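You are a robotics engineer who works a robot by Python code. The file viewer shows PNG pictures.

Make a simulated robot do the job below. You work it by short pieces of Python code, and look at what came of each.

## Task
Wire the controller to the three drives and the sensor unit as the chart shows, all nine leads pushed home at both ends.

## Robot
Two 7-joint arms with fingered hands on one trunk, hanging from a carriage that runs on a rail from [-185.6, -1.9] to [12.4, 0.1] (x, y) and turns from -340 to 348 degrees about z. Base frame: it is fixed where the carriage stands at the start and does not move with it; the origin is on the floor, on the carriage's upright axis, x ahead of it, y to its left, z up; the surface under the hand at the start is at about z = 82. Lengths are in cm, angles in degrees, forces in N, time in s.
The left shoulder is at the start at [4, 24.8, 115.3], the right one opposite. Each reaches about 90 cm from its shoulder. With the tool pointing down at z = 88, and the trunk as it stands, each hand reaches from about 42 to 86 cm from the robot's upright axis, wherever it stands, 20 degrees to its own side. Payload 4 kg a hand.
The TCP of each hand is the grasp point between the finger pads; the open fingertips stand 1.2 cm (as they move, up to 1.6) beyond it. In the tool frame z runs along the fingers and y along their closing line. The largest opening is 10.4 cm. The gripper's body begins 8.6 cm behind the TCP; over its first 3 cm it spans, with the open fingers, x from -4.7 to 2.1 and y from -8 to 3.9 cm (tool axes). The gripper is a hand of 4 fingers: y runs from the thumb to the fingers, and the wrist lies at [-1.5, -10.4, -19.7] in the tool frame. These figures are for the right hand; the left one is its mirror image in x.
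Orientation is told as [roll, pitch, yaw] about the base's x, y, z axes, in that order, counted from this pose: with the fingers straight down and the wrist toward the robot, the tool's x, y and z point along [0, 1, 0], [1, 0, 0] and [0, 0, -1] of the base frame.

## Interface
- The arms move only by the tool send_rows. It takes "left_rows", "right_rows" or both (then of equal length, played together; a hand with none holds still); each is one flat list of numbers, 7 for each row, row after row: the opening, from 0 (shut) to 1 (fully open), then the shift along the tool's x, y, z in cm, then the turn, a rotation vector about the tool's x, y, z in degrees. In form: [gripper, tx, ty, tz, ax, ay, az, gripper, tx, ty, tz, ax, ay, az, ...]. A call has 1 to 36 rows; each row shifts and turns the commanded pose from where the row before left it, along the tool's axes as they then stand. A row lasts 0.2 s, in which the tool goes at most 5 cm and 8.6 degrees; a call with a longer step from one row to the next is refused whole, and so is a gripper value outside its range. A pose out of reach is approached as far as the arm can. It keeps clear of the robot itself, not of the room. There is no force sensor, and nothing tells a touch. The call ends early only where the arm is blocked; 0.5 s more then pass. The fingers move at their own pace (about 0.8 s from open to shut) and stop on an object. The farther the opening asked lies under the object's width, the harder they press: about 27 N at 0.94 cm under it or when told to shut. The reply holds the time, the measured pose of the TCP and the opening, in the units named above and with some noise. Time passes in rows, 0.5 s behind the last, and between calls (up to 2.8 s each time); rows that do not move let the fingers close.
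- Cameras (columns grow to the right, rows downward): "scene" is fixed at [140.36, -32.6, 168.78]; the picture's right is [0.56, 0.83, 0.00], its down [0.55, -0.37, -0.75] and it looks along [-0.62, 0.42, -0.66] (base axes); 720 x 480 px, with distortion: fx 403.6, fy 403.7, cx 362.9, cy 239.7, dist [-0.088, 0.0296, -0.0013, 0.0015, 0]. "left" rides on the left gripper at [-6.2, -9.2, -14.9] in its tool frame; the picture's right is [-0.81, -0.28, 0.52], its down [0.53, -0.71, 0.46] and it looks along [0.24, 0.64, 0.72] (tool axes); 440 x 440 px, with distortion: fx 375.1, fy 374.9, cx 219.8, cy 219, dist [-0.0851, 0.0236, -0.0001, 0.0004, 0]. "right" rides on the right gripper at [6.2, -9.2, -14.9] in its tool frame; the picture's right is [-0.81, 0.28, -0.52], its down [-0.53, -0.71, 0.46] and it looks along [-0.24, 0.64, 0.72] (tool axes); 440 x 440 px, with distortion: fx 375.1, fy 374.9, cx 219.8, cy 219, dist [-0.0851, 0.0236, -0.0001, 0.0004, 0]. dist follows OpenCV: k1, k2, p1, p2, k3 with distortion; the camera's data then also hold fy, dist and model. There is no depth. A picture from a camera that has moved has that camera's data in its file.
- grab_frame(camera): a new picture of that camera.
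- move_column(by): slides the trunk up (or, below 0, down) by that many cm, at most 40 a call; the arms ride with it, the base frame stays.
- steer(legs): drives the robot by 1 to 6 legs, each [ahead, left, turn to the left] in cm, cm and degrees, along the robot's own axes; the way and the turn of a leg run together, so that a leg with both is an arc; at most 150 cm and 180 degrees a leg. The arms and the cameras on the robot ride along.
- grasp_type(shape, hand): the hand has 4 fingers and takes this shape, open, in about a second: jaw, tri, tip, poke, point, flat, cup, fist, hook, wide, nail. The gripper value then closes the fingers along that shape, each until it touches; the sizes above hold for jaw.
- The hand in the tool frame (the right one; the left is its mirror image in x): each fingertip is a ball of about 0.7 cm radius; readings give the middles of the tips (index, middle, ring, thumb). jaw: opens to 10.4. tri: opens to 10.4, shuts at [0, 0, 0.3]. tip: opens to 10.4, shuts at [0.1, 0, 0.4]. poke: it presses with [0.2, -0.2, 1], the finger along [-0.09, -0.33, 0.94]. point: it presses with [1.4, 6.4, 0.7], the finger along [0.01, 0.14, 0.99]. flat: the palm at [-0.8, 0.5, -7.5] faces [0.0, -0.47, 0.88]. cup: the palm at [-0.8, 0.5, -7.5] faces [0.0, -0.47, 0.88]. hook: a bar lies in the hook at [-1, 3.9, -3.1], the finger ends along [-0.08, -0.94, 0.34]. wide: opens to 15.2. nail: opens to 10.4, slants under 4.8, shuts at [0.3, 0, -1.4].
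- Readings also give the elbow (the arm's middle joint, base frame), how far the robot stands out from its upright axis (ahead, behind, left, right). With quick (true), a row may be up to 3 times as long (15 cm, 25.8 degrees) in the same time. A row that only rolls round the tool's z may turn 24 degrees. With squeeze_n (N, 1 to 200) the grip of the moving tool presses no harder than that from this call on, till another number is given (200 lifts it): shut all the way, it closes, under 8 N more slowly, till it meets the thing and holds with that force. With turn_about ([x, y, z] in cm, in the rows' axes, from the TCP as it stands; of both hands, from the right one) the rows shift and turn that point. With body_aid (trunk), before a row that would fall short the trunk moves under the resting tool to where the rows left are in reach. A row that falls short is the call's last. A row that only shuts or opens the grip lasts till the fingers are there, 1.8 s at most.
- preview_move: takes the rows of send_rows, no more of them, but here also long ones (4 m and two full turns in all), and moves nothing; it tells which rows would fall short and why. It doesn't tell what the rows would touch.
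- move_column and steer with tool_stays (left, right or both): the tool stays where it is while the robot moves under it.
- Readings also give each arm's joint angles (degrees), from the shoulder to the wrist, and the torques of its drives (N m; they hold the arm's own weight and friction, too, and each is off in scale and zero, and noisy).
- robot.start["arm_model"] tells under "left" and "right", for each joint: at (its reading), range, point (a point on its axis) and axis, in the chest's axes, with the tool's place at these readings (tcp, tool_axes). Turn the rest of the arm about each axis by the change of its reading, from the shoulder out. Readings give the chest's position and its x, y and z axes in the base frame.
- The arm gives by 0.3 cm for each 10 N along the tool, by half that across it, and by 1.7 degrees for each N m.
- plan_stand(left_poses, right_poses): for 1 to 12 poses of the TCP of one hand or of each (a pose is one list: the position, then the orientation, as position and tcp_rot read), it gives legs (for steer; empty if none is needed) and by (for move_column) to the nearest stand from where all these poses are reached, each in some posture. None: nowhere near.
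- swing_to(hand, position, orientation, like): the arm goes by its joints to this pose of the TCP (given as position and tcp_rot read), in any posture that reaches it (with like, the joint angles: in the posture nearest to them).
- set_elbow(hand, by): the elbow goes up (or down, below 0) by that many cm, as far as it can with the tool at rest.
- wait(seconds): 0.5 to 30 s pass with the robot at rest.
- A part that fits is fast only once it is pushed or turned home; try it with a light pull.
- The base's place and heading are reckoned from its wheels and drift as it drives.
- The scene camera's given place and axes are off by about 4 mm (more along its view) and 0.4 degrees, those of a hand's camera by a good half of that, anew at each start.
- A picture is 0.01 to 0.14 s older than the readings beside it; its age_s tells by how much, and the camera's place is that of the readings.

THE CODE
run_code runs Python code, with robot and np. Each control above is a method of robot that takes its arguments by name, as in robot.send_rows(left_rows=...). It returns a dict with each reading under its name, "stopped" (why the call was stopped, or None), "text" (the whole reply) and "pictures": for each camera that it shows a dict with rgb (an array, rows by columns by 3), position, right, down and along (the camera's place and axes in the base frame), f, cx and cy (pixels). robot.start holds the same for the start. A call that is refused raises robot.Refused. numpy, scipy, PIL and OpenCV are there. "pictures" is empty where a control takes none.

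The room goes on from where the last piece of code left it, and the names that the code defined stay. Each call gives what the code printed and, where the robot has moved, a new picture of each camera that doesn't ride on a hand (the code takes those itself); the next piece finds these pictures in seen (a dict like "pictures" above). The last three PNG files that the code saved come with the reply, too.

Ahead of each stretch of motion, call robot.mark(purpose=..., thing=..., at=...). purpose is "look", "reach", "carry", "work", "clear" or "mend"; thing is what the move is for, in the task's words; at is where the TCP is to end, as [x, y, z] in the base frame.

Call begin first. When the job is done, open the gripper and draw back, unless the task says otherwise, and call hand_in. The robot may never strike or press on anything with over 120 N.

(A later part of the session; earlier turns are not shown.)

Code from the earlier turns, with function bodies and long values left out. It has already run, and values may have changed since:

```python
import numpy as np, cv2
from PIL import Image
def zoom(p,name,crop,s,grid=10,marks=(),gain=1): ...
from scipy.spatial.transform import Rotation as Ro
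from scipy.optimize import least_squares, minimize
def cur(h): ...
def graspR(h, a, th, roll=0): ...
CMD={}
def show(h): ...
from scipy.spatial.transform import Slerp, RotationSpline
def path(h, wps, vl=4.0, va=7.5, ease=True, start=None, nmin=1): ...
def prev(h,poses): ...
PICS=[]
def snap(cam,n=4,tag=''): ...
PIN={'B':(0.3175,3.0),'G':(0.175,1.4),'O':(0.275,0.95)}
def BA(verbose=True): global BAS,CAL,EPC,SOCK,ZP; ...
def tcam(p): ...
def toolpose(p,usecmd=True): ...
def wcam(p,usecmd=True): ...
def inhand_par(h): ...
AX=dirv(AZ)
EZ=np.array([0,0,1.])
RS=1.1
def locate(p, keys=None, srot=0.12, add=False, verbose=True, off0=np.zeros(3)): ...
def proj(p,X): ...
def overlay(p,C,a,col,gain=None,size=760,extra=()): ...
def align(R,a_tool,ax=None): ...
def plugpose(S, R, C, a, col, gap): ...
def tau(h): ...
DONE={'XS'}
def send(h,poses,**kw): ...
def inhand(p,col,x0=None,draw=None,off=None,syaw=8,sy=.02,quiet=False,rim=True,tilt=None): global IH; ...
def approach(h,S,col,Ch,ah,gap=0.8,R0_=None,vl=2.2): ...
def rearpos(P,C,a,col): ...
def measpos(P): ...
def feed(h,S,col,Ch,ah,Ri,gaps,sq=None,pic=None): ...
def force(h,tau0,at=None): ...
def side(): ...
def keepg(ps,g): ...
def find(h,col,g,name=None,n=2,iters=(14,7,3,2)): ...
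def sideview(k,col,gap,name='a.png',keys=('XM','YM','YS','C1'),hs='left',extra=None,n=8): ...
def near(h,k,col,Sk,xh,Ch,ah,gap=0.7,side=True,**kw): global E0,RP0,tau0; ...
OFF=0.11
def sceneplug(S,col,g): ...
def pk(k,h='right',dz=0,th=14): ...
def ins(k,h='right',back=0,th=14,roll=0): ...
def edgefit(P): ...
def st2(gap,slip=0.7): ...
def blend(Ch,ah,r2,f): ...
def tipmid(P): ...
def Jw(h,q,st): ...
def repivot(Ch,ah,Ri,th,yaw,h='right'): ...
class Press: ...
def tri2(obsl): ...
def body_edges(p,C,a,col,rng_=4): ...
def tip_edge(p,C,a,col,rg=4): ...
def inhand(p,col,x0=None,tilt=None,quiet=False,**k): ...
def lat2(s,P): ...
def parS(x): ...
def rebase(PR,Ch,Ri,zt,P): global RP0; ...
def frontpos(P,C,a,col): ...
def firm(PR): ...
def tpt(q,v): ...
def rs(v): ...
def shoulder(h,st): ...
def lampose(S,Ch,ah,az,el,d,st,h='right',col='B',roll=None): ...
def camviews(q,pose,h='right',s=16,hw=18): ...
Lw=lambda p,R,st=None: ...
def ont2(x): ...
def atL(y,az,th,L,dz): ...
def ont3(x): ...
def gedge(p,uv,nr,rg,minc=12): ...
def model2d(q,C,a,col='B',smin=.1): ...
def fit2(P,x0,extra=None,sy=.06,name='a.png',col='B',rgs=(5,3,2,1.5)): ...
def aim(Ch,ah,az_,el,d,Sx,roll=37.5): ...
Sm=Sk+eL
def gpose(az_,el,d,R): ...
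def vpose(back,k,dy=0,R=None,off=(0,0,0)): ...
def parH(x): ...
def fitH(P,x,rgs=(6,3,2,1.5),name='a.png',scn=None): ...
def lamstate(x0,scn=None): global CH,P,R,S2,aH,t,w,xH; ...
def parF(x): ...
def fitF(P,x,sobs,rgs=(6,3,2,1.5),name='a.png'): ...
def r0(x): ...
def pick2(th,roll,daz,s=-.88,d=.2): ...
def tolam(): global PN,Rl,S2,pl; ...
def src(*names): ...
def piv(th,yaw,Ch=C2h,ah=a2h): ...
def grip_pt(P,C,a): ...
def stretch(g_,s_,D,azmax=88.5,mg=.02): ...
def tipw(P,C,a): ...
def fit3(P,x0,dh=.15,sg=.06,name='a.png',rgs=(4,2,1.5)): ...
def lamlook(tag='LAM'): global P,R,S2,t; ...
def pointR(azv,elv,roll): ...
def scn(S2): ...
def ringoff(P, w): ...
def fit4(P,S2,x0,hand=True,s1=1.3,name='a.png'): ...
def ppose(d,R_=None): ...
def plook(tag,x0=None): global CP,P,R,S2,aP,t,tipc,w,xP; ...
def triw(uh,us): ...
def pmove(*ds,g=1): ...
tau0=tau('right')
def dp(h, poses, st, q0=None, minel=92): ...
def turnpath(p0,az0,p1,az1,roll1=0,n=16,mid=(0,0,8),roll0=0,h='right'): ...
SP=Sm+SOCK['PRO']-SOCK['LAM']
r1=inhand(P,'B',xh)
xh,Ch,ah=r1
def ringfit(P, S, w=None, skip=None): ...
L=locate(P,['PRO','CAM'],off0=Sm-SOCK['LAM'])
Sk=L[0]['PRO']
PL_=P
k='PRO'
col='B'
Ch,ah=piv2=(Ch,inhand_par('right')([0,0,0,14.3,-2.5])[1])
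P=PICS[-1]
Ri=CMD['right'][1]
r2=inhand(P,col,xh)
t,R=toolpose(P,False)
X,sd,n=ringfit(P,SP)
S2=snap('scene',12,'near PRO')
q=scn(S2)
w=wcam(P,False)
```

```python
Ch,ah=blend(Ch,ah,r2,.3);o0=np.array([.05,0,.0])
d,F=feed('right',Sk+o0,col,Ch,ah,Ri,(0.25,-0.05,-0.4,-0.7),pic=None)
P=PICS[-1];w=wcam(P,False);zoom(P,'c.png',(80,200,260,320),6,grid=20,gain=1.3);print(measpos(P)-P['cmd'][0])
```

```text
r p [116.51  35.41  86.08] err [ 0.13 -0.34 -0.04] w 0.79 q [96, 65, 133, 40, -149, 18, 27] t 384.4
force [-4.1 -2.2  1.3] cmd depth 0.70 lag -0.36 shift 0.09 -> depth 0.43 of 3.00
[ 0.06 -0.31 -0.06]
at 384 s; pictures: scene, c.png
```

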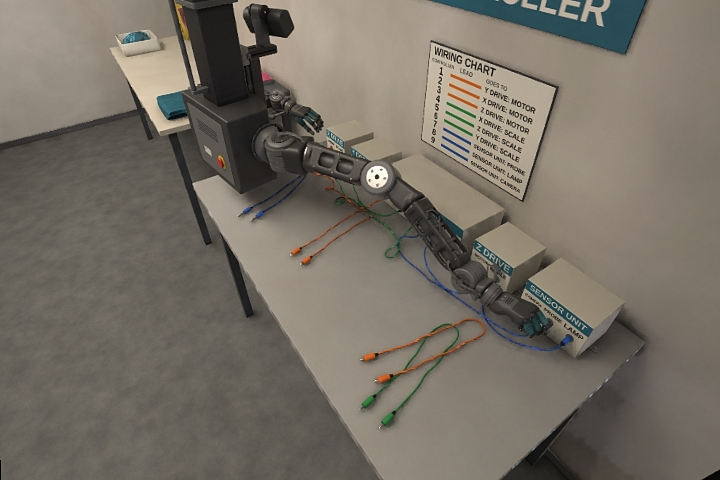

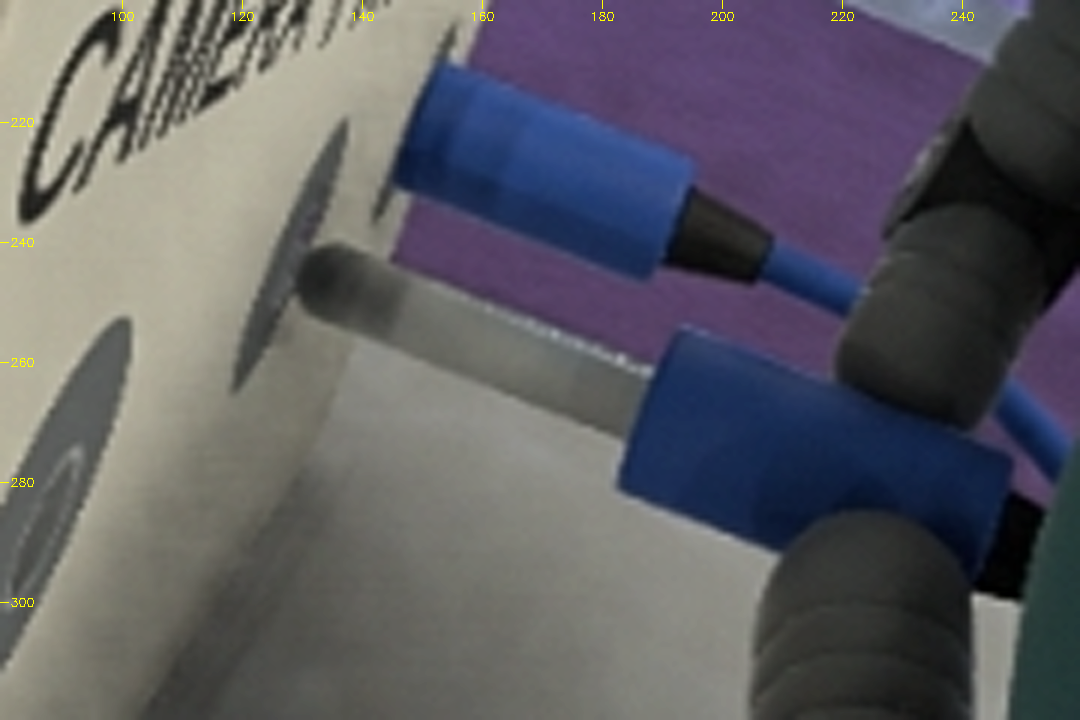

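```python
P=snap('right',8,'touch PRO');S2=snap('scene',12,'touch PRO');q=scn(S2);w=wcam(P,False);t,R=toolpose(P,False)
X,sd,n=ringfit(P,SP+[0,-.1,0]);print('hole',X,sd,PIN,P['tips'][[0,3]].ravel())
r3=inhand(P,col,xh);print('tip',t+R@(r3[1]+4.4*r3[2])-X)
Image.fromarray(overlay(tcam(P),*IH['app'],col)).save('a.png')
zoom(S2,'b.png',(525,308,565,342),24,grid=5,gain=1.4,marks=[(*u,(255,255,0)) for u in proj(q,[SP-AX*g for g in range(5)])])
zoom(P,'c.png',(112,215,162,270),18,grid=5,gain=1.5,marks=[(*u,(255,255,0)) for u in proj(w,[X,X+[1,0,0],X-[1,0,0],X+[0,0,1],X-[0,0,1]])])
```

```text
hole [115.72  40.24  86.88] [0.08 0.01 0.02] {'B': (0.3175, 3.0), 'G': (0.175, 1.4), 'O': (0.275, 0.95)} [ 0.24  1.01 -1.46  0.18 -1.3  -1.56]
(raw face 2.1 rim 1) inhand [ 0.73 -0.05 -0.88 14.74 -1.92 -0.1   0.57] face 2.1 sd 0.2 n 36 rim 0 tip 0 mad 0.17 alts [(np.float64(2.1), np.float64(1.1))] pin [ 4.98 -0.2   0.24] sep 2.31 d 0.48
tip [ 0.03  0.09 -0.08]
at 384 s; pictures: a.png, b.png, c.png
```

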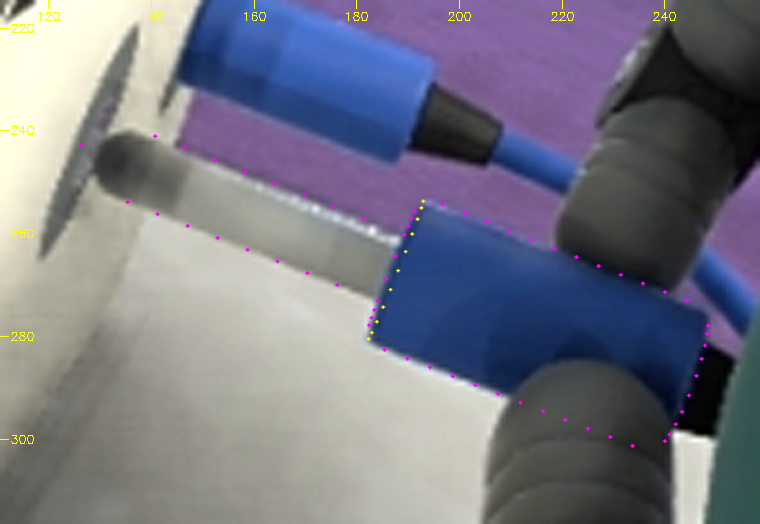

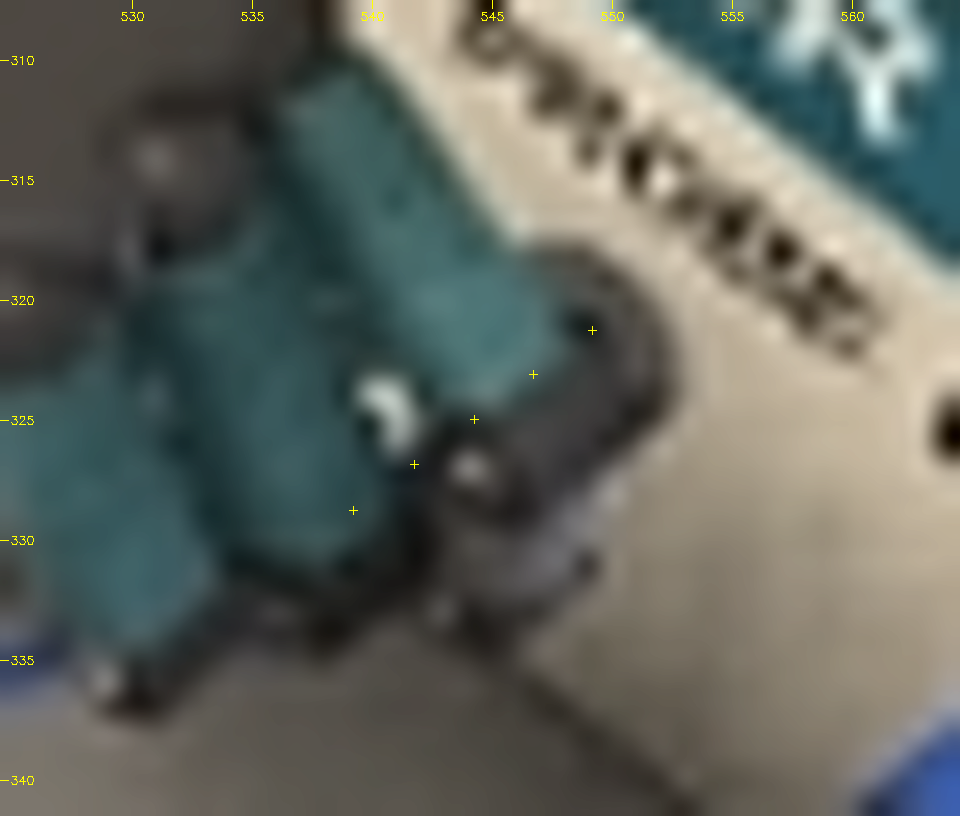

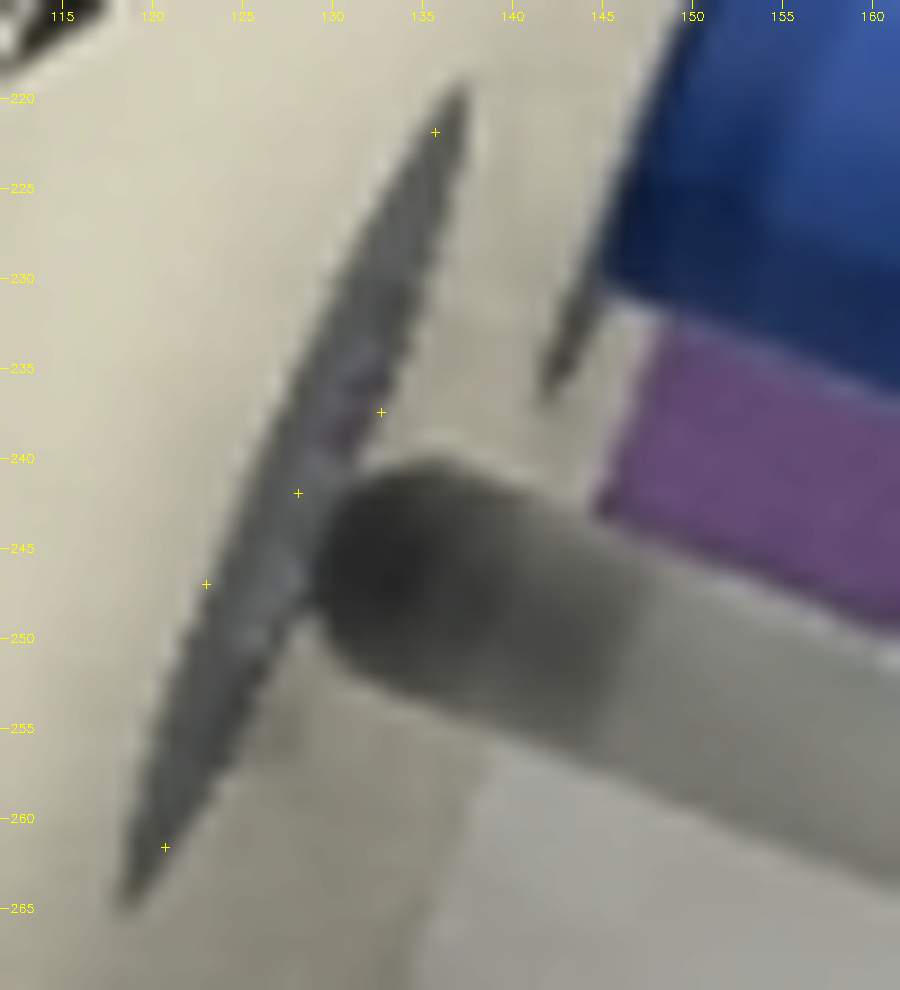

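```python
robot.mark(purpose='mend',thing='blue lead 7, pin beside the PROBE hole',at=(CMD['right'][0]+[-.68,-.85,.36]).tolist())
pmove([-.1,-.75,.05],[-.68,-.85,.36],g=0)
def tipball(P,u0,r0=6.2,dirn=(-.93,-.37)):
    # centre of the pin's rounded end in the picture
    u=np.array(u0,float);a0=np.arctan2(dirn[1],dirn[0]);th=a0+np.radians(np.arange(-100,101,10));N=np.c_[np.cos(th),np.sin(th)]
    for rg in (3.5,2,1.5):
        E=gedge(P,u+r0*N,N,rg,minc=8);r=least_squares(lambda x:np.nan_to_num(np.linalg.norm(E-x[:2],axis=1)-x[2])/.2,np.r_[u,r0],loss='soft_l1');u,r0=r.x[:2],r.x[2]
    return u,r0,np.isfinite(E[:,0]).sum()
def fit5(P,x0,u0,col='B',name='a.png'):
    # in-hand fit: body edges + rounded end of the pin
    q=tcam(P);h=P['cam'];pp_=inhand_par(h);x=np.array(x0[:5],float);tp=P['tips'][[0,3]];rp,Lp=PIN[col];ub,rb,nb=tipball(P,u0)
    def mod(x):
        U,N=model2d(q,*pp_(x),col,-.2);return U[:34],N[:34]
    for rg in (4,2,1.5):
        U,N=mod(x);E=gedge(q,U,N,rg)
        def res(x):
            C,a=pp_(x);d=np.nan_to_num(((E-mod(x)[0])*N).sum(1));fs=max(.4,rg/4);d=np.sign(d)*fs*np.sqrt(np.log1p((d/fs)**2))/.3
            return np.r_[d,(x[1]+(tp[:,0].mean()-x[0])*np.tan(np.radians(x[4]))-tp[:,1].mean()-OFF)/.06,(x[2]+.87)/.05,(proj(q,C+a*(1.4+Lp-rp))-ub)/.15]
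        r=least_squares(res,x);x=r.x
    C,a=pp_(x);print('fit5',x,'+-',np.sqrt(np.diag(np.linalg.pinv(r.jac.T@r.jac)))[3:],'cost %.1f'%(2*r.cost),'ball',ub,round(rb,2),nb)
    if name: Image.fromarray(overlay(q,C,a,col,extra=[ub])).save(name)
    return x,C,a
Pl_=[Q for Q in PICS if Q['tag']=='lift'][-1];Pn_=[Q for Q in PICS if Q['tag']=='near PRO' and Q['cam']=='right'][-1];Pt_=[Q for Q in PICS if Q['tag']=='touch PRO' and Q['cam']=='right'][-1]
for Q,u0,x0 in((Pl_,(131.5,241.5),[.83,-.03,-.97,13.5,-2]),(PL_,(130.5,245.5),[.84,-.08,-.86,15,-2.5]),(Pn_,(132.5,244.5),[.82,-.05,-.8,20,0]),(Pt_,(135.3,247),[.72,-.05,-.8,22,1])):
    x5,C5,a5=fit5(Q,x0,u0,name=None);t,R=toolpose(Q,False);print(Q['tag'],t+R@(C5+4.4*a5)-SP)
P=snap('right',6,'near PRO2');x5,C5,a5=fit5(P,x5,(134,246.5));t,R=toolpose(P,False);X,sd,n=ringfit(P,SP+[0,-.1,0]);print('hole',X,'tip-hole',t+R@(C5+4.4*a5)-X,R@a5)
zoom(P,'c.png',(95,205,165,270),14,grid=5,gain=1.3,marks=[(*u,(255,255,0)) for u in proj(wcam(P,False),[X,X-.5*AX,X-AX,X-2*AX])])
```

```text
r p [115.87  34.95  86.46] err [ 0.17  0.05 -0.02] w 0.77 q [102, 63, 129, 46, -154, 20, 30] t 385.3
fit5 [ 0.85  0.01 -0.92 15.96 -1.44] +- [3.14 1.93] cost 79.3 ball [130.82 242.88] 5.86 20
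lift [-55.72 -50.29  -1.98]
fit5 [ 0.83 -0.06 -0.84 20.35  0.36] +- [0.46 0.3 ] cost 17.2 ball [131.06 246.35] 6.82 21
before PRO [ 0.67 -2.52 -0.18]
fit5 [ 0.8  -0.02 -0.81 20.87  2.  ] +- [0.45 0.29] cost 27.7 ball [132.74 244.85] 6.54 21
near PRO [ 0.67 -0.82 -0.19]
fit5 [ 0.68 -0.01 -0.8  22.27  2.54] +- [0.44 0.29] cost 28.1 ball [135.34 246.79] 6.55 21
touch PRO [ 0.86  0.03 -0.36]
fit5 [ 0.77 -0.05 -0.8  22.82  0.71] +- [0.44 0.28] cost 31.5 ball [132.03 248.87] 6.3 21
hole [115.57  40.06  86.94] tip-hole [ 0.17 -0.32 -0.09] [ 0.13  0.99 -0.07]
at 386 s; pictures: scene, a.png, c.png
```

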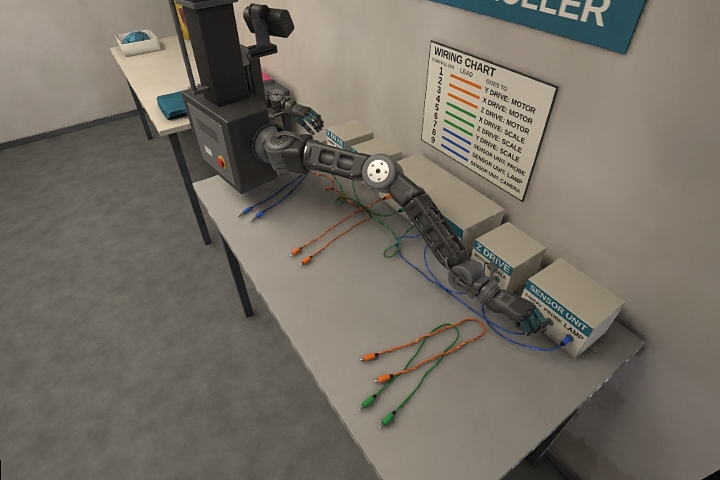

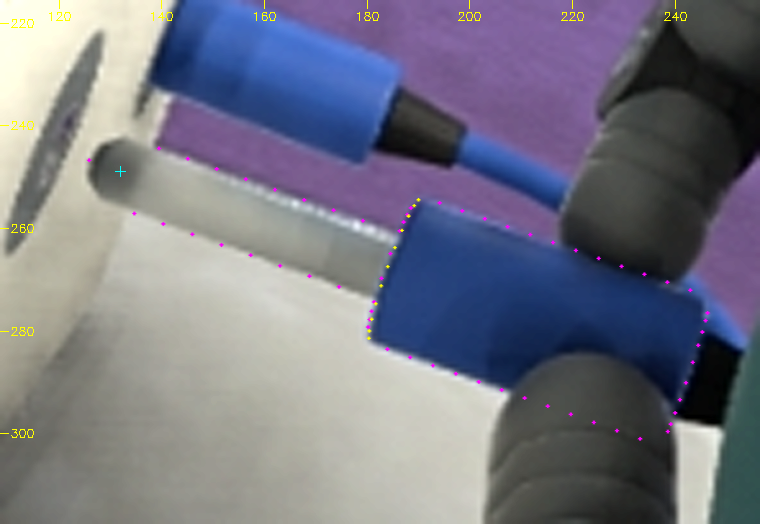

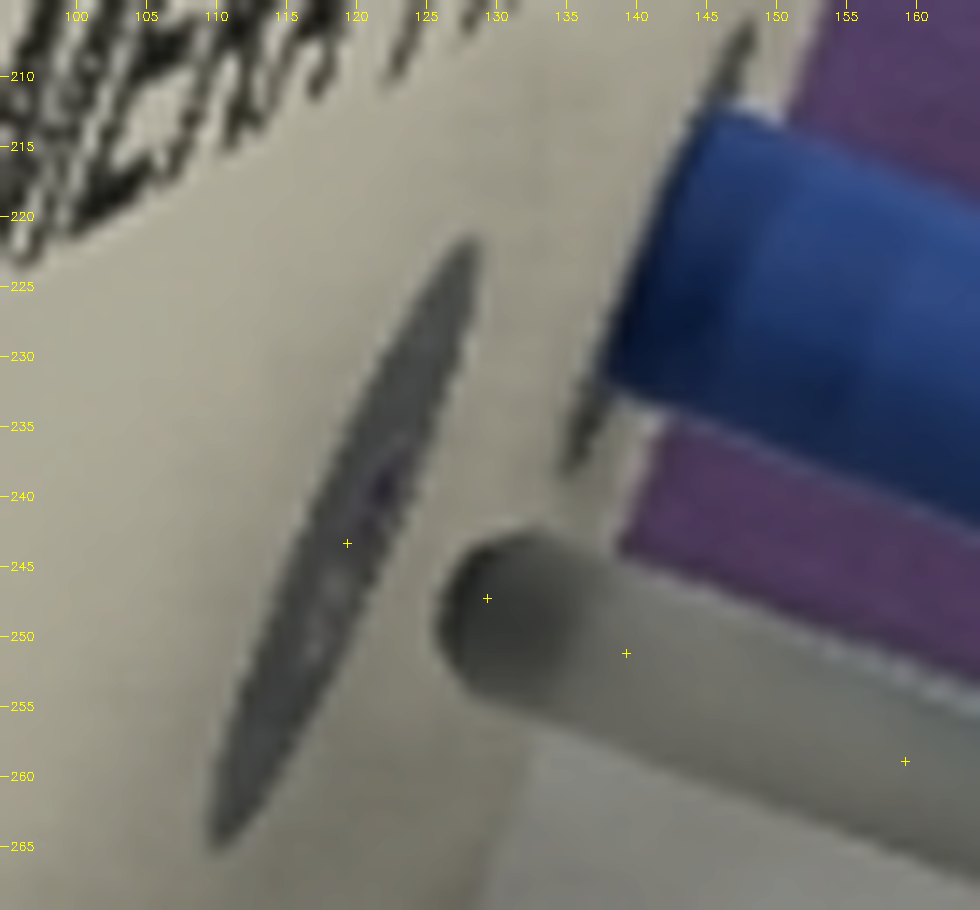

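```python
robot.mark(purpose='work',thing='blue lead 7, second plug into SENSOR UNIT PROBE',at=(CMD['right'][0]+[.5,3.3,-.3]).tolist())
pmove([-.13,.1,.08],[-.14,.45,.08],[-.12,.85,.08],g=0)
P=snap('right',4,'in PRO');t,R=toolpose(P,False);print(t-P['cmd'][0]);force('right',tau0);X,sd,n=ringfit(P,SP+[0,-.1,0]);print(X,sd)
zoom(P,'c.png',(100,205,260,315),7,grid=10,gain=1.3,marks=[(*u,(255,255,0)) for u in proj(wcam(P,False),[X-AX*g for g in range(7)])])
```

```text
r p [115.7   35.78  86.56] err [0.12 0.03 0.  ] w 0.8 q [101, 62, 129, 45, -151, 20, 29] t 386.4
[ 0.1  -0.02  0.03]
force [ 4.3  3.2 -2.1] [116.03  40.13  86.82] [0.11 0.01 0.04]
at 387 s; pictures: scene, c.png
```

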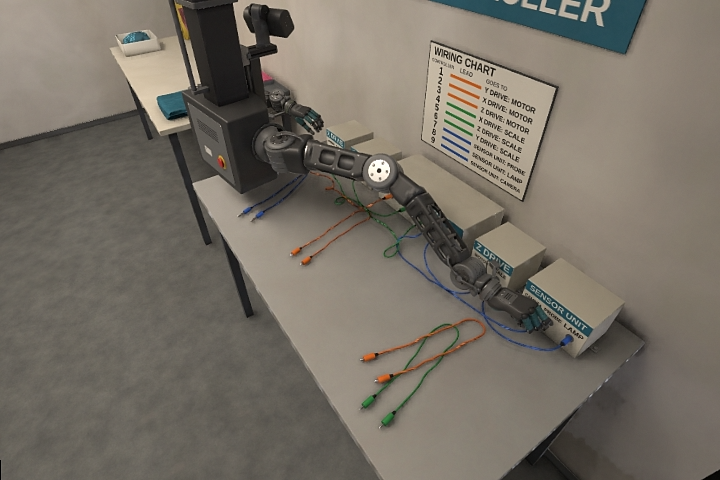

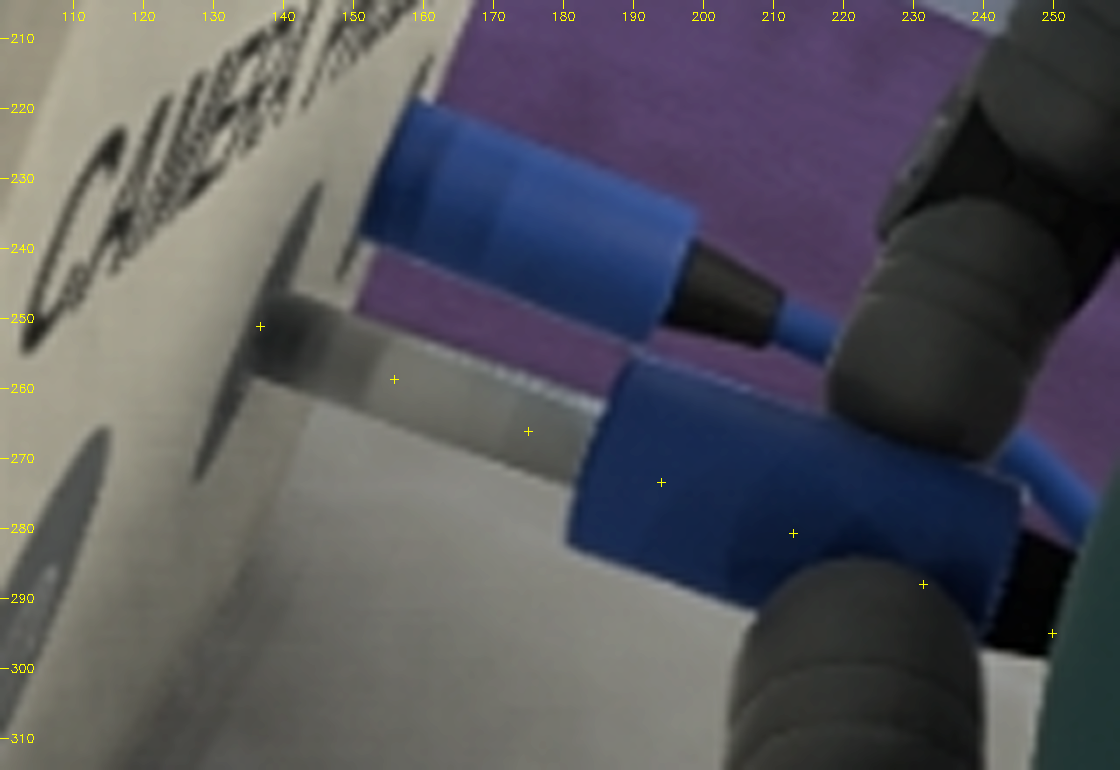

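```python
g_,s_=grip_pt(P,C5,a5);ah=inhand_par('right')([0,0,0,17,0])[1];Ch=g_+(s_-4.4)*ah;Ri=align(CMD['right'][1],ah);print(g_,s_,Ch,np.degrees(Ro.from_matrix(CMD['right'][1].T@Ri).magnitude()))
Hm=np.array([115.60,40.11,86.93]);Sk=Hm-np.array([.11,.02,.02])
print(Lw(plugpose(Sk,Ri,Ch,ah,col,-4.2),Ri))
p0,R0_=CMD['right'];p1=plugpose(Sk,Ri,Ch,ah,col,-.7);Rm=Slerp([0,1],Ro.from_matrix([R0_,Ri]))(.5).as_matrix()
ps=[((p0+p1)/2,Rm,0),(p1,Ri,0),(plugpose(Sk,Ri,Ch,ah,col,-1.1),Ri,0)]
if prev('right',ps+[(plugpose(Sk,Ri,Ch,ah,col,-4.2),Ri,0)]): send('right',ps)
P=snap('right',4,'in PRO');t,R=toolpose(P,False);print(t-P['cmd'][0]);force('right',tau0)
RP0=rearpos(P,Ch,ah,col);E0=np.array([.11,.02,.02])
PR=Press('right',col,Sk,Ch,ah,Ri,PL_,-1.1);PR.Sm=Hm;PR.e=PR.lat(P);print(PR.e,RP0)
zoom(P,'c.png',(100,205,260,315),7,grid=10,gain=1.3,marks=[(*u,(255,255,0)) for u in proj(wcam(P,False),[Hm-AX*g for g in range(7)])])
```

```text
[ 0.12 -0.06 -1.08] 5.1135788618897635 [ 0.8  -0.06 -0.87] 3.6790450324545843
66.46634606472263
preview: 4 every row is in reach
r p [116.51  36.12  86.16] err [ 0.23 -0.17  0.01] w 0.81 q [98, 66, 134, 40, -161, 19, 36] t 388.1
[ 0.18 -0.03  0.06]
force [-4.1  0.2  0.2] [0.12 0.   0.06] -0.04000000000000059
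at 388 s; pictures: scene, c.png
```

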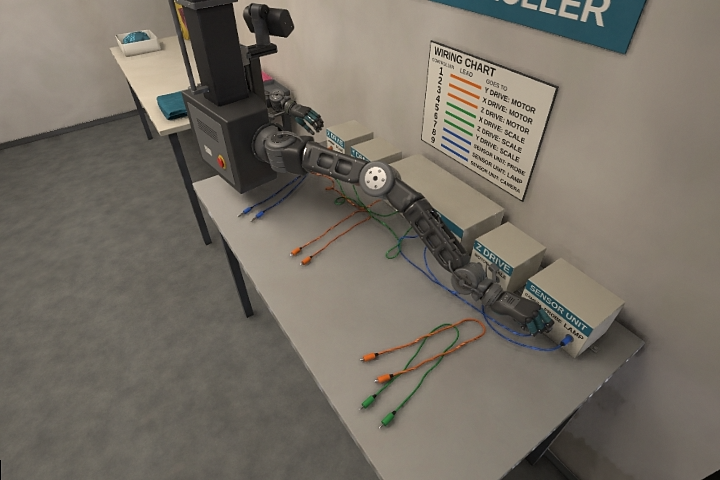

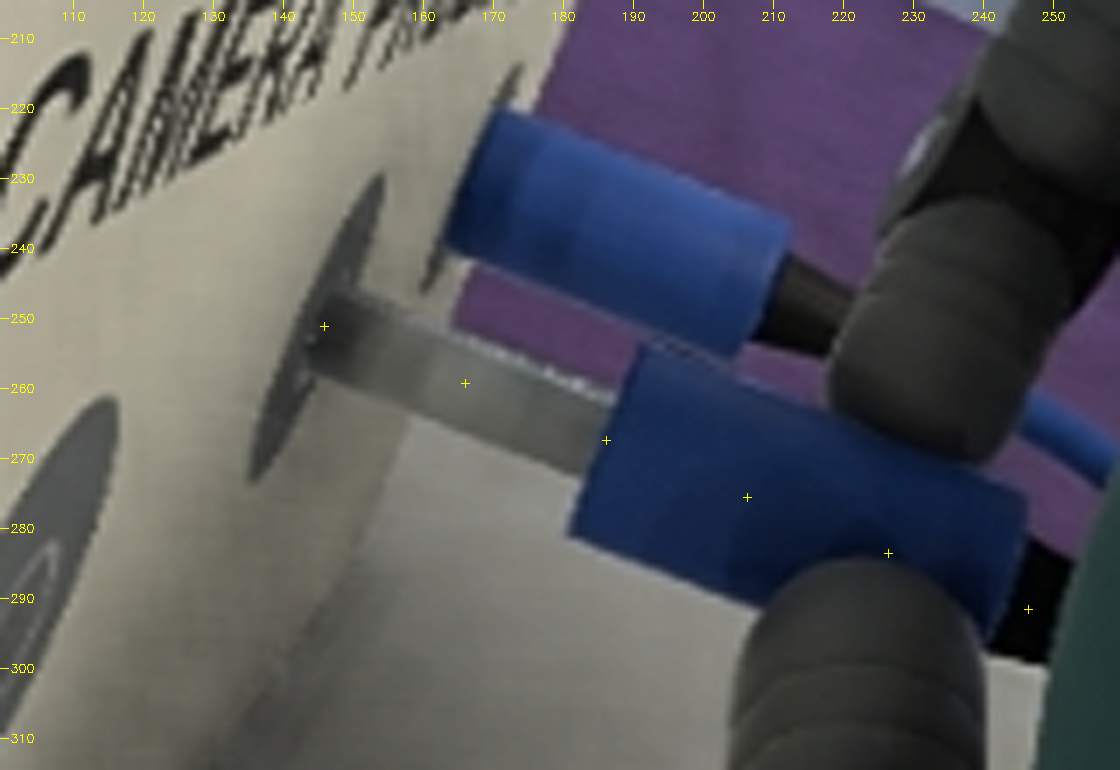

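```python
def press2(PR,g1,g2,sag,n1=2,n2=4,pic='a.png'):
    # free part first, then the gripping part with the arm's sag allowed for; one flowing move
    o=PR.o-PR.e*.8;ps=[(plugpose(PR.Sk+PR.o+(o-PR.o)*i/n1,PR.Ri,PR.Ch,PR.ah,PR.col,PR.g+(g1-PR.g)*i/n1),PR.Ri,0) for i in range(1,n1+1)]
    ps+=[(plugpose(PR.Sk+o+np.array(sag)*min(1,1.3*i/n2),PR.Ri,PR.Ch,PR.ah,PR.col,g1+(g2-g1)*i/n2),PR.Ri,0) for i in range(1,n2+1)]
    send(PR.h,ps,squeeze_n=200);PR.o,PR.g=o+np.array(sag),g2;return pread(PR,pic)
def pread(s,pic='a.png'):
    F=force(s.h,tau0);P=snap(s.h,3,'feed');s.lag=(measpos(P)-CMD[s.h][0]-E0)@AX;sh=rearpos(P,s.Ch-s.slip*s.ah,s.ah,s.col)-s.slip-RP0
    if np.isfinite(sh): s.slip=-sh
    s.e=s.lat(P);s.d=-s.g+s.lag-s.slip;s.F=F@AX
    print('cmd %.2f lag %.2f sh %.2f -> depth %.2f of %.2f'%(-s.g,s.lag,sh,s.d,PIN[s.col][1]),'lateral',s.e,'sep %.2f'%(P['tips'][0,1]-P['tips'][3,1]))
    if pic: zoom(P,pic,(140,205,290,325),6,gain=1.5,grid=20)
    return s.d
press2(PR,-1.85,-4.0,[-.2,0,.22]);show('right')
```

```text
r p [116.49  38.21  86.23] err [ 0.53 -0.98 -0.1 ] w 0.71 q [88, 66, 137, 34, -159, 17, 40] t 389.8
force [-18.9 -16.5   4.4] cmd 4.00 lag -1.04 sh -0.20 -> depth 2.76 of 3.00 lateral [0.13 0.   0.13] sep 2.23
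right p [116.49  38.21  86.23] rot [17.5, -42.1, 1.8] w 0.71 q [88.2, 65.5, 137.0, 33.8, -159.1, 16.6, 40.4] elbow [64.19, 23.6, 105.44] t 389.8
at 390 s; pictures: scene, a.png
```

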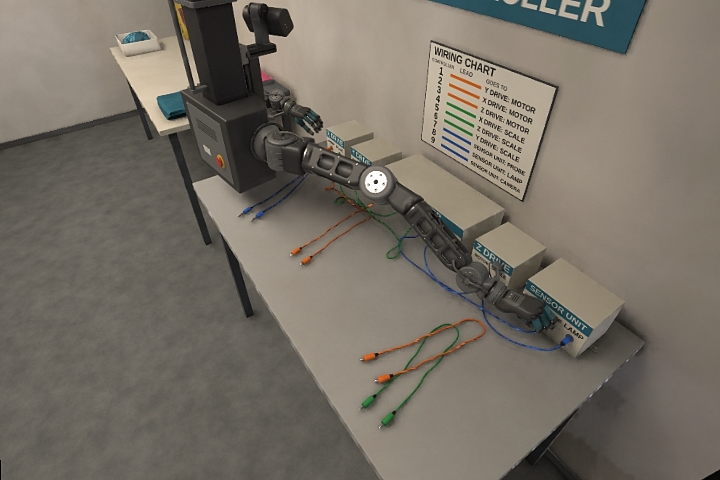

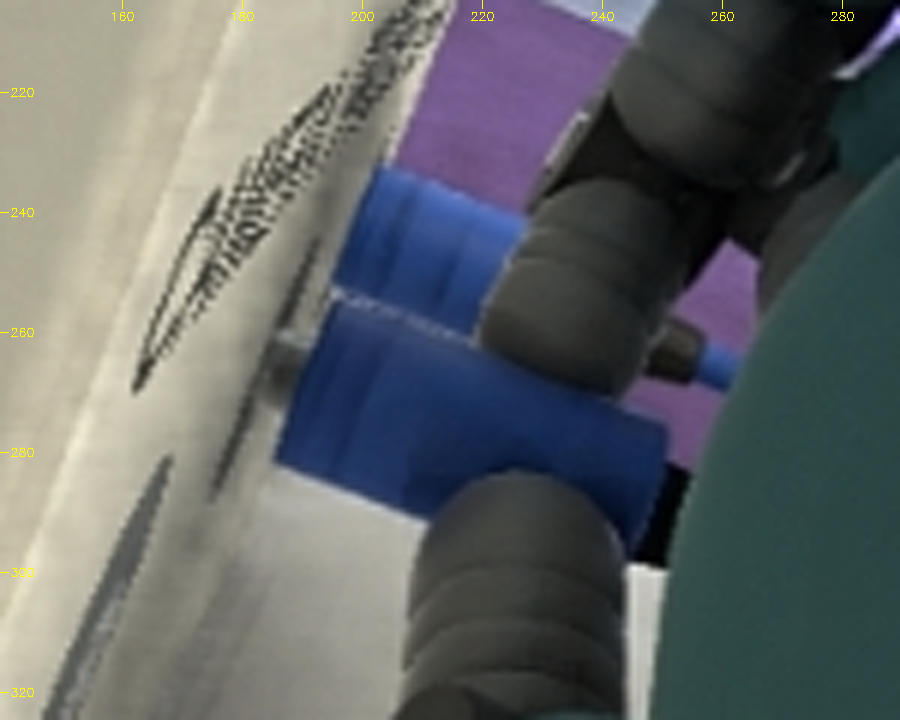

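```python
P=PICS[-1];t,R=toolpose(P,False);print('cam',t+R@[6.2,-9.2,-14.9],P['position'],'rot err',np.degrees(Ro.from_matrix(R@CMD['right'][1].T).as_rotvec()),SOCK['ZS'],tau('right')-tau0)
S2=snap('scene',10,'PRO press');q=scn(S2)
zoom(S2,'b.png',(455,235,575,345),9,grid=10,gain=1.4,marks=[proj(q,P['position'])])
zoom(P,'a.png',(0,0,440,440),2,grid=40,gain=1.2)
```

```text
cam [98.86 39.02 91.99] [98.87 38.99 91.99] rot err [ 0.43 -0.14  1.66] [98.03 40.08 86.75] [ 3.65 -6.41  2.64 -6.5   0.05  1.19  0.24]
at 390 s; pictures: b.png, a.png
```

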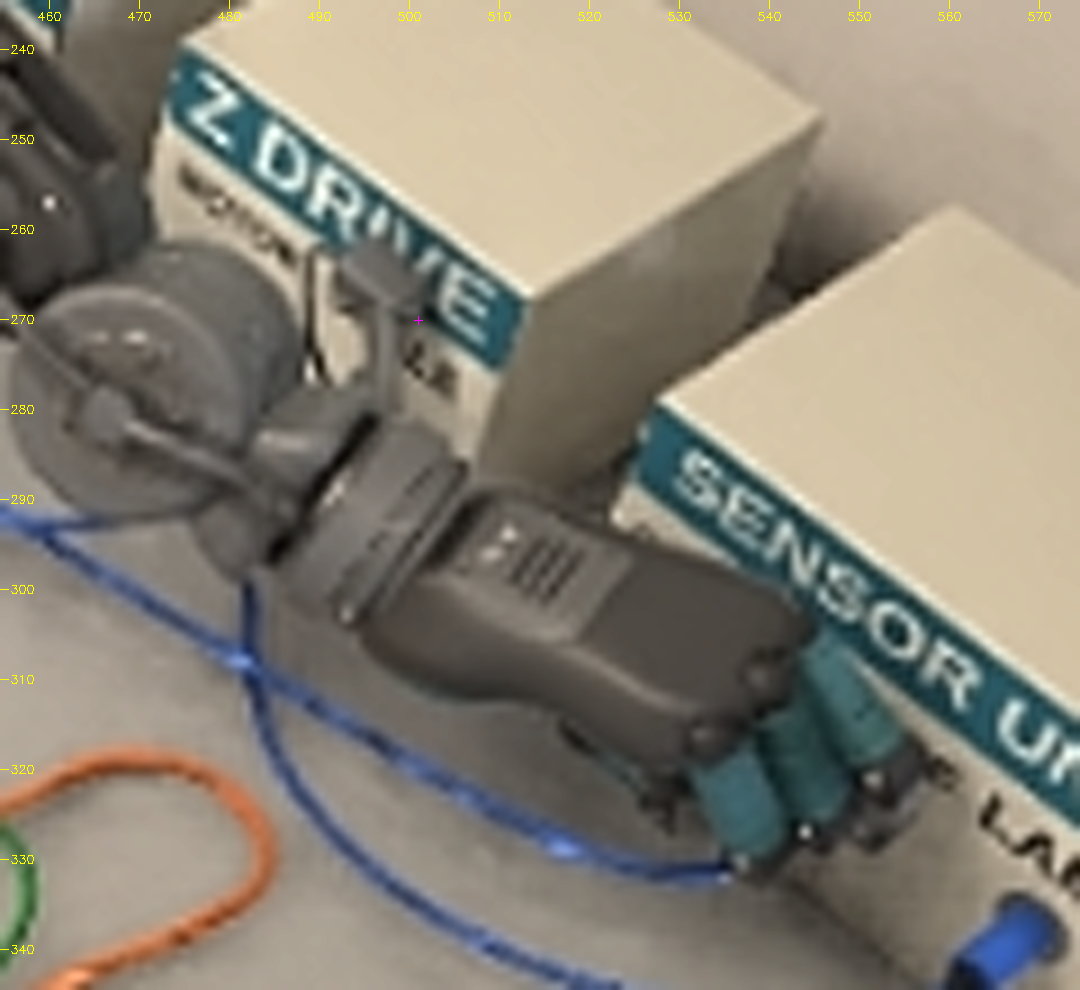

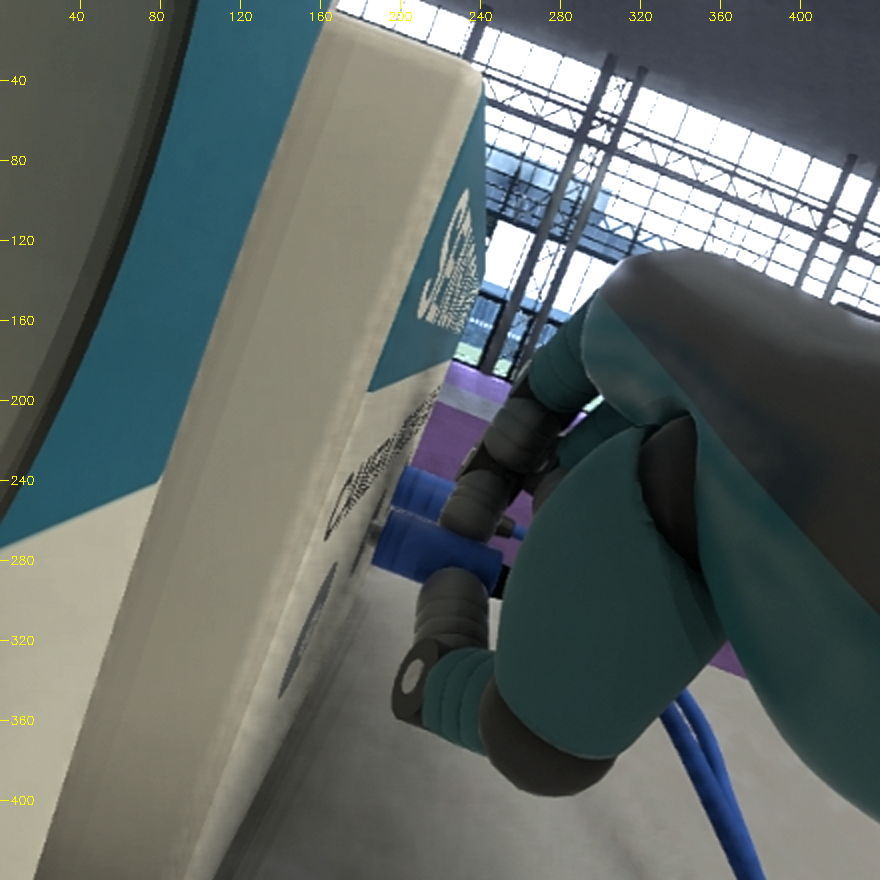

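```python
Rn=repivot(PR.Ch,PR.ah,PR.Ri,24,0);pf=plugpose(Sk+PR.o,Rn[2],Rn[0],Rn[1],col,-4.35);print(Lw(pf,Rn[2]),pf+Rn[2]@[6.2,-9.2,-14.9])
if prev('right',[(pf,Rn[2],0)]):
    PR.go(-4.25,-PR.e,n=3,Rn=Rn,pic=None)
P=PICS[-1];t,R=toolpose(P,False);print('cam',P['position'],'rot err',np.degrees(Ro.from_matrix(R@CMD['right'][1].T).as_rotvec()));show('right')
zoom(P,'a.png',(140,205,290,325),6,gain=1.5,grid=20)
```

```text
66.51045017344123 [98.31 39.17 92.22]
preview: 1 every row is in reach
r p [116.22  38.58  86.34] err [ 0.43 -1.05  0.11] w 0.56 q [75, 61, 124, 35, -164, 19, 74] t 391.0
force [  7.8   0.5 -12.1] cmd 4.25 lag -1.11 sh -0.17 -> depth 2.97 of 3.00 lateral [0.09 0.   0.05] sep 2.30
cam [98.66 38.13 92.06] rot err [-0.25 -0.17 -0.55]
right p [116.22  38.58  86.34] rot [23.7, -42.1, 0.2] w 0.56 q [75.2, 60.7, 124.0, 35.4, -163.8, 18.9, 74.4] elbow [63.21, 24.93, 102.48] t 391.0
at 391 s; pictures: scene, a.png
```

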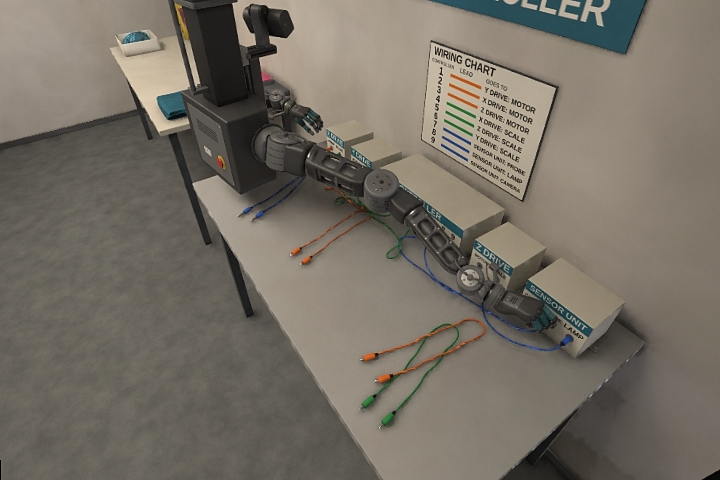

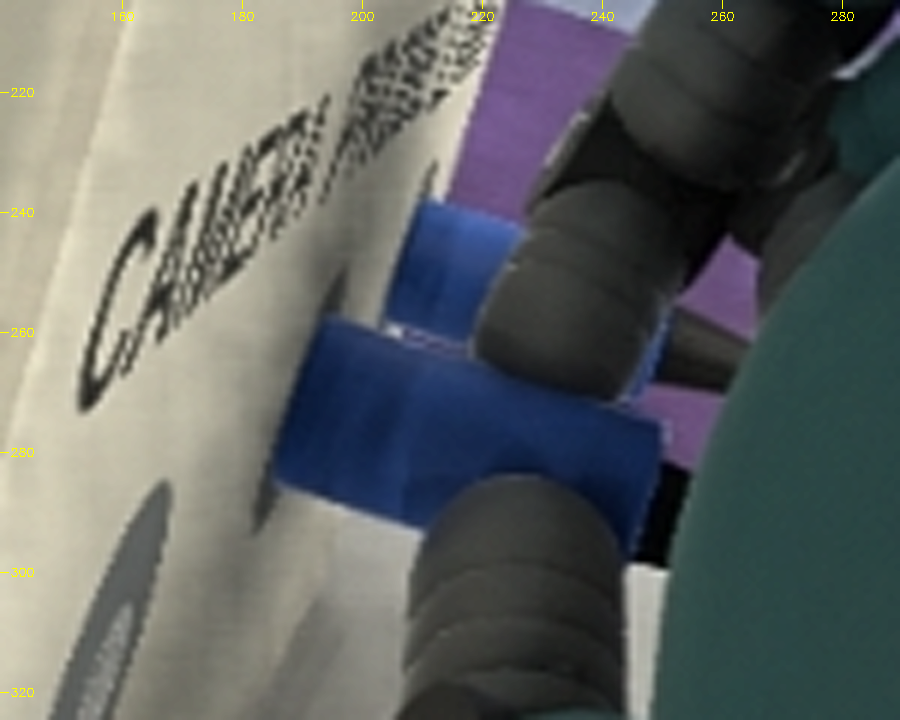

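```python
PR.more(0.25,0.25,n=1,pic=None);A=zoom(PICS[-1],None,(160,235,260,315),7,gain=1.5,grid=20)
PR.pull(pic=None);B=zoom(PICS[-1],None,(160,235,260,315),7,gain=1.5,grid=20);Image.fromarray(np.hstack([A,B])).save('a.png');show('right')
```

```text
r p [116.21  38.59  86.35] err [ 0.54 -1.29  0.11] w 0.56 q [75, 60, 124, 36, -164, 19, 74] t 391.4
force [  9.5  -0.3 -11.6] cmd 4.50 lag -1.34 sh -0.20 -> depth 2.96 of 3.00 lateral [-0.03  0.    0.06] sep 2.30
r p [116.12  38.46  86.09] err [0.24 0.62 0.34] w 0.53 q [69, 59, 120, 37, -163, 20, 84] t 392.3
force [16.8 20.1 -9. ] cmd 2.46 lag 0.56 sh -0.01 -> depth 3.01 of 3.00 lateral [-0.17  0.   -0.08] sep 2.32
right p [116.12  38.46  86.09] rot [24.1, -42.3, 0.9] w 0.53 q [69.1, 58.8, 119.8, 36.9, -163.3, 20.4, 84.2] elbow [62.62, 25.24, 101.26] t 392.3
at 392 s; pictures: scene, a.png
```

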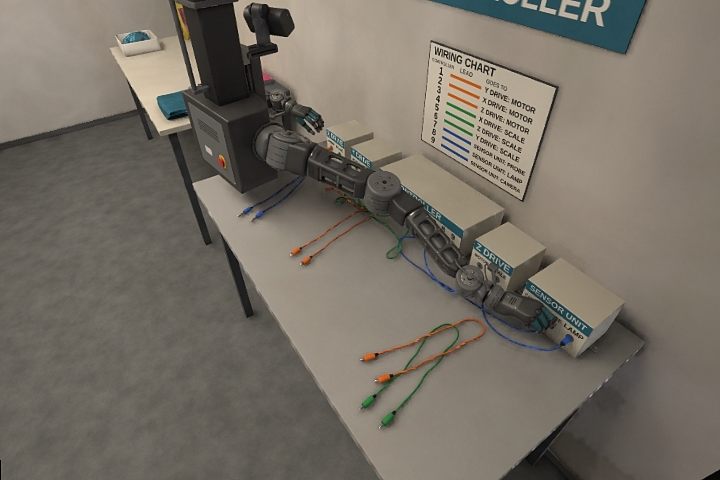

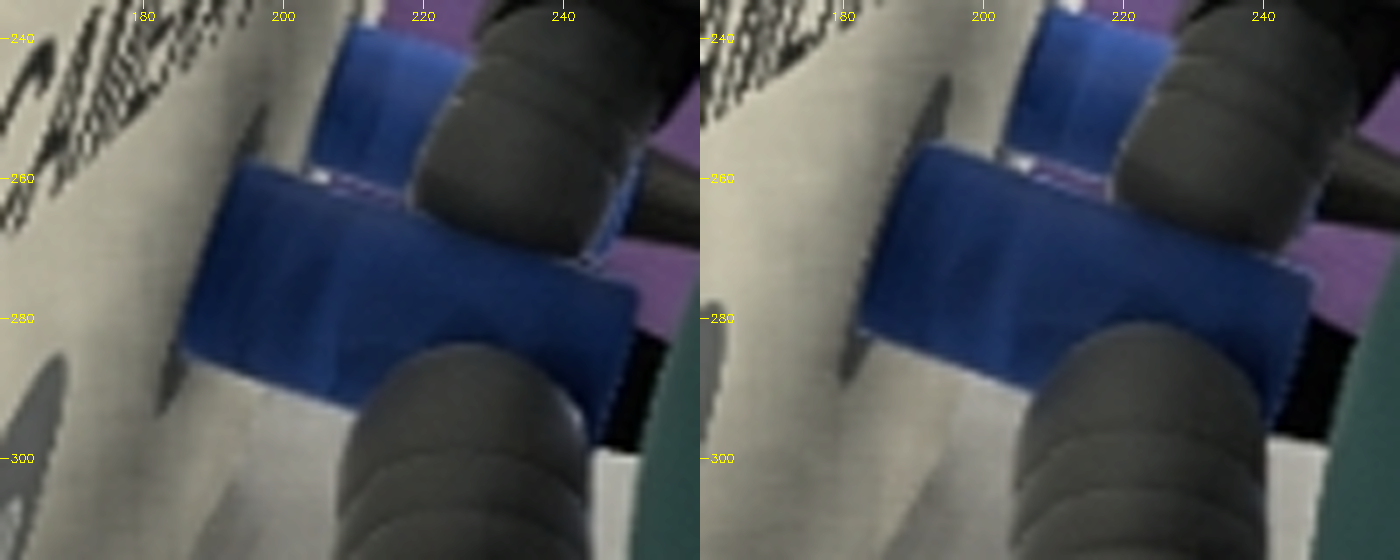

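```python
def release2(h,k,pe,Re,g=.18,out=2.6,vl=3.5):
    p0,Ri=CMD[h];pm=cur(h)[0];pr_=p0+AX*((pm-p0)@AX);u=-Ri[:,2];u=u-(u@AX)*AX;u/=np.linalg.norm(u)
    robot.mark(purpose='clear',thing='lead at '+k,at=list(map(float,pe)))
    ps=[(pr_,Ri,g)]*3+keepg(path(h,[(pr_+u*out-.9*AX,Ri,g),(np.array(pe,float),Re,g)],vl=vl,start=(pr_,Ri)),g)
    if not prev(h,ps): return False
    send(h,ps);DONE.add(k);return True
release2('right','PRO',[108,27,95],graspR('right',AX,20,-25));show('right')
P=snap('right',4,'PRO done');S2=snap('scene',8,'PRO done');w=wcam(P,False);q=scn(S2);c=proj(w,SP-1.5*AX).astype(int)
A=zoom(P,None,(max(0,c[0]-45),c[1]-45,max(0,c[0]-45)+90,c[1]+35),7,grid=10,gain=1.3,marks=proj(w,[SP,SP-2.8*AX]));B=zoom(S2,None,(530,310,580,350),14,grid=5,gain=1.4,marks=proj(q,[SP,SP-2.8*AX]))
Image.fromarray(np.hstack([A,B])).save('a.png');zoom(S2,'b.png',(280,130,600,380),4.5,grid=20,gain=1.4)
```

```text
preview: 9 right hand would fall short: row 4, 5, 6, 7, 8, 9 (row 4: joint 5 at its end (1 is at the shoulder); short by 0.5 cm and 0.0 degrees; another posture of the arm reaches the last pose; with body_aid the robot looks for a place from which the rows are in reach)
right p [116.12  38.46  86.09] rot [24.1, -42.3, 0.9] w 0.53 q [69.1, 58.8, 119.8, 36.9, -163.3, 20.4, 84.2] elbow [62.62, 25.24, 101.26] t 392.3
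at 392 s; pictures: scene, a.png, b.png
```

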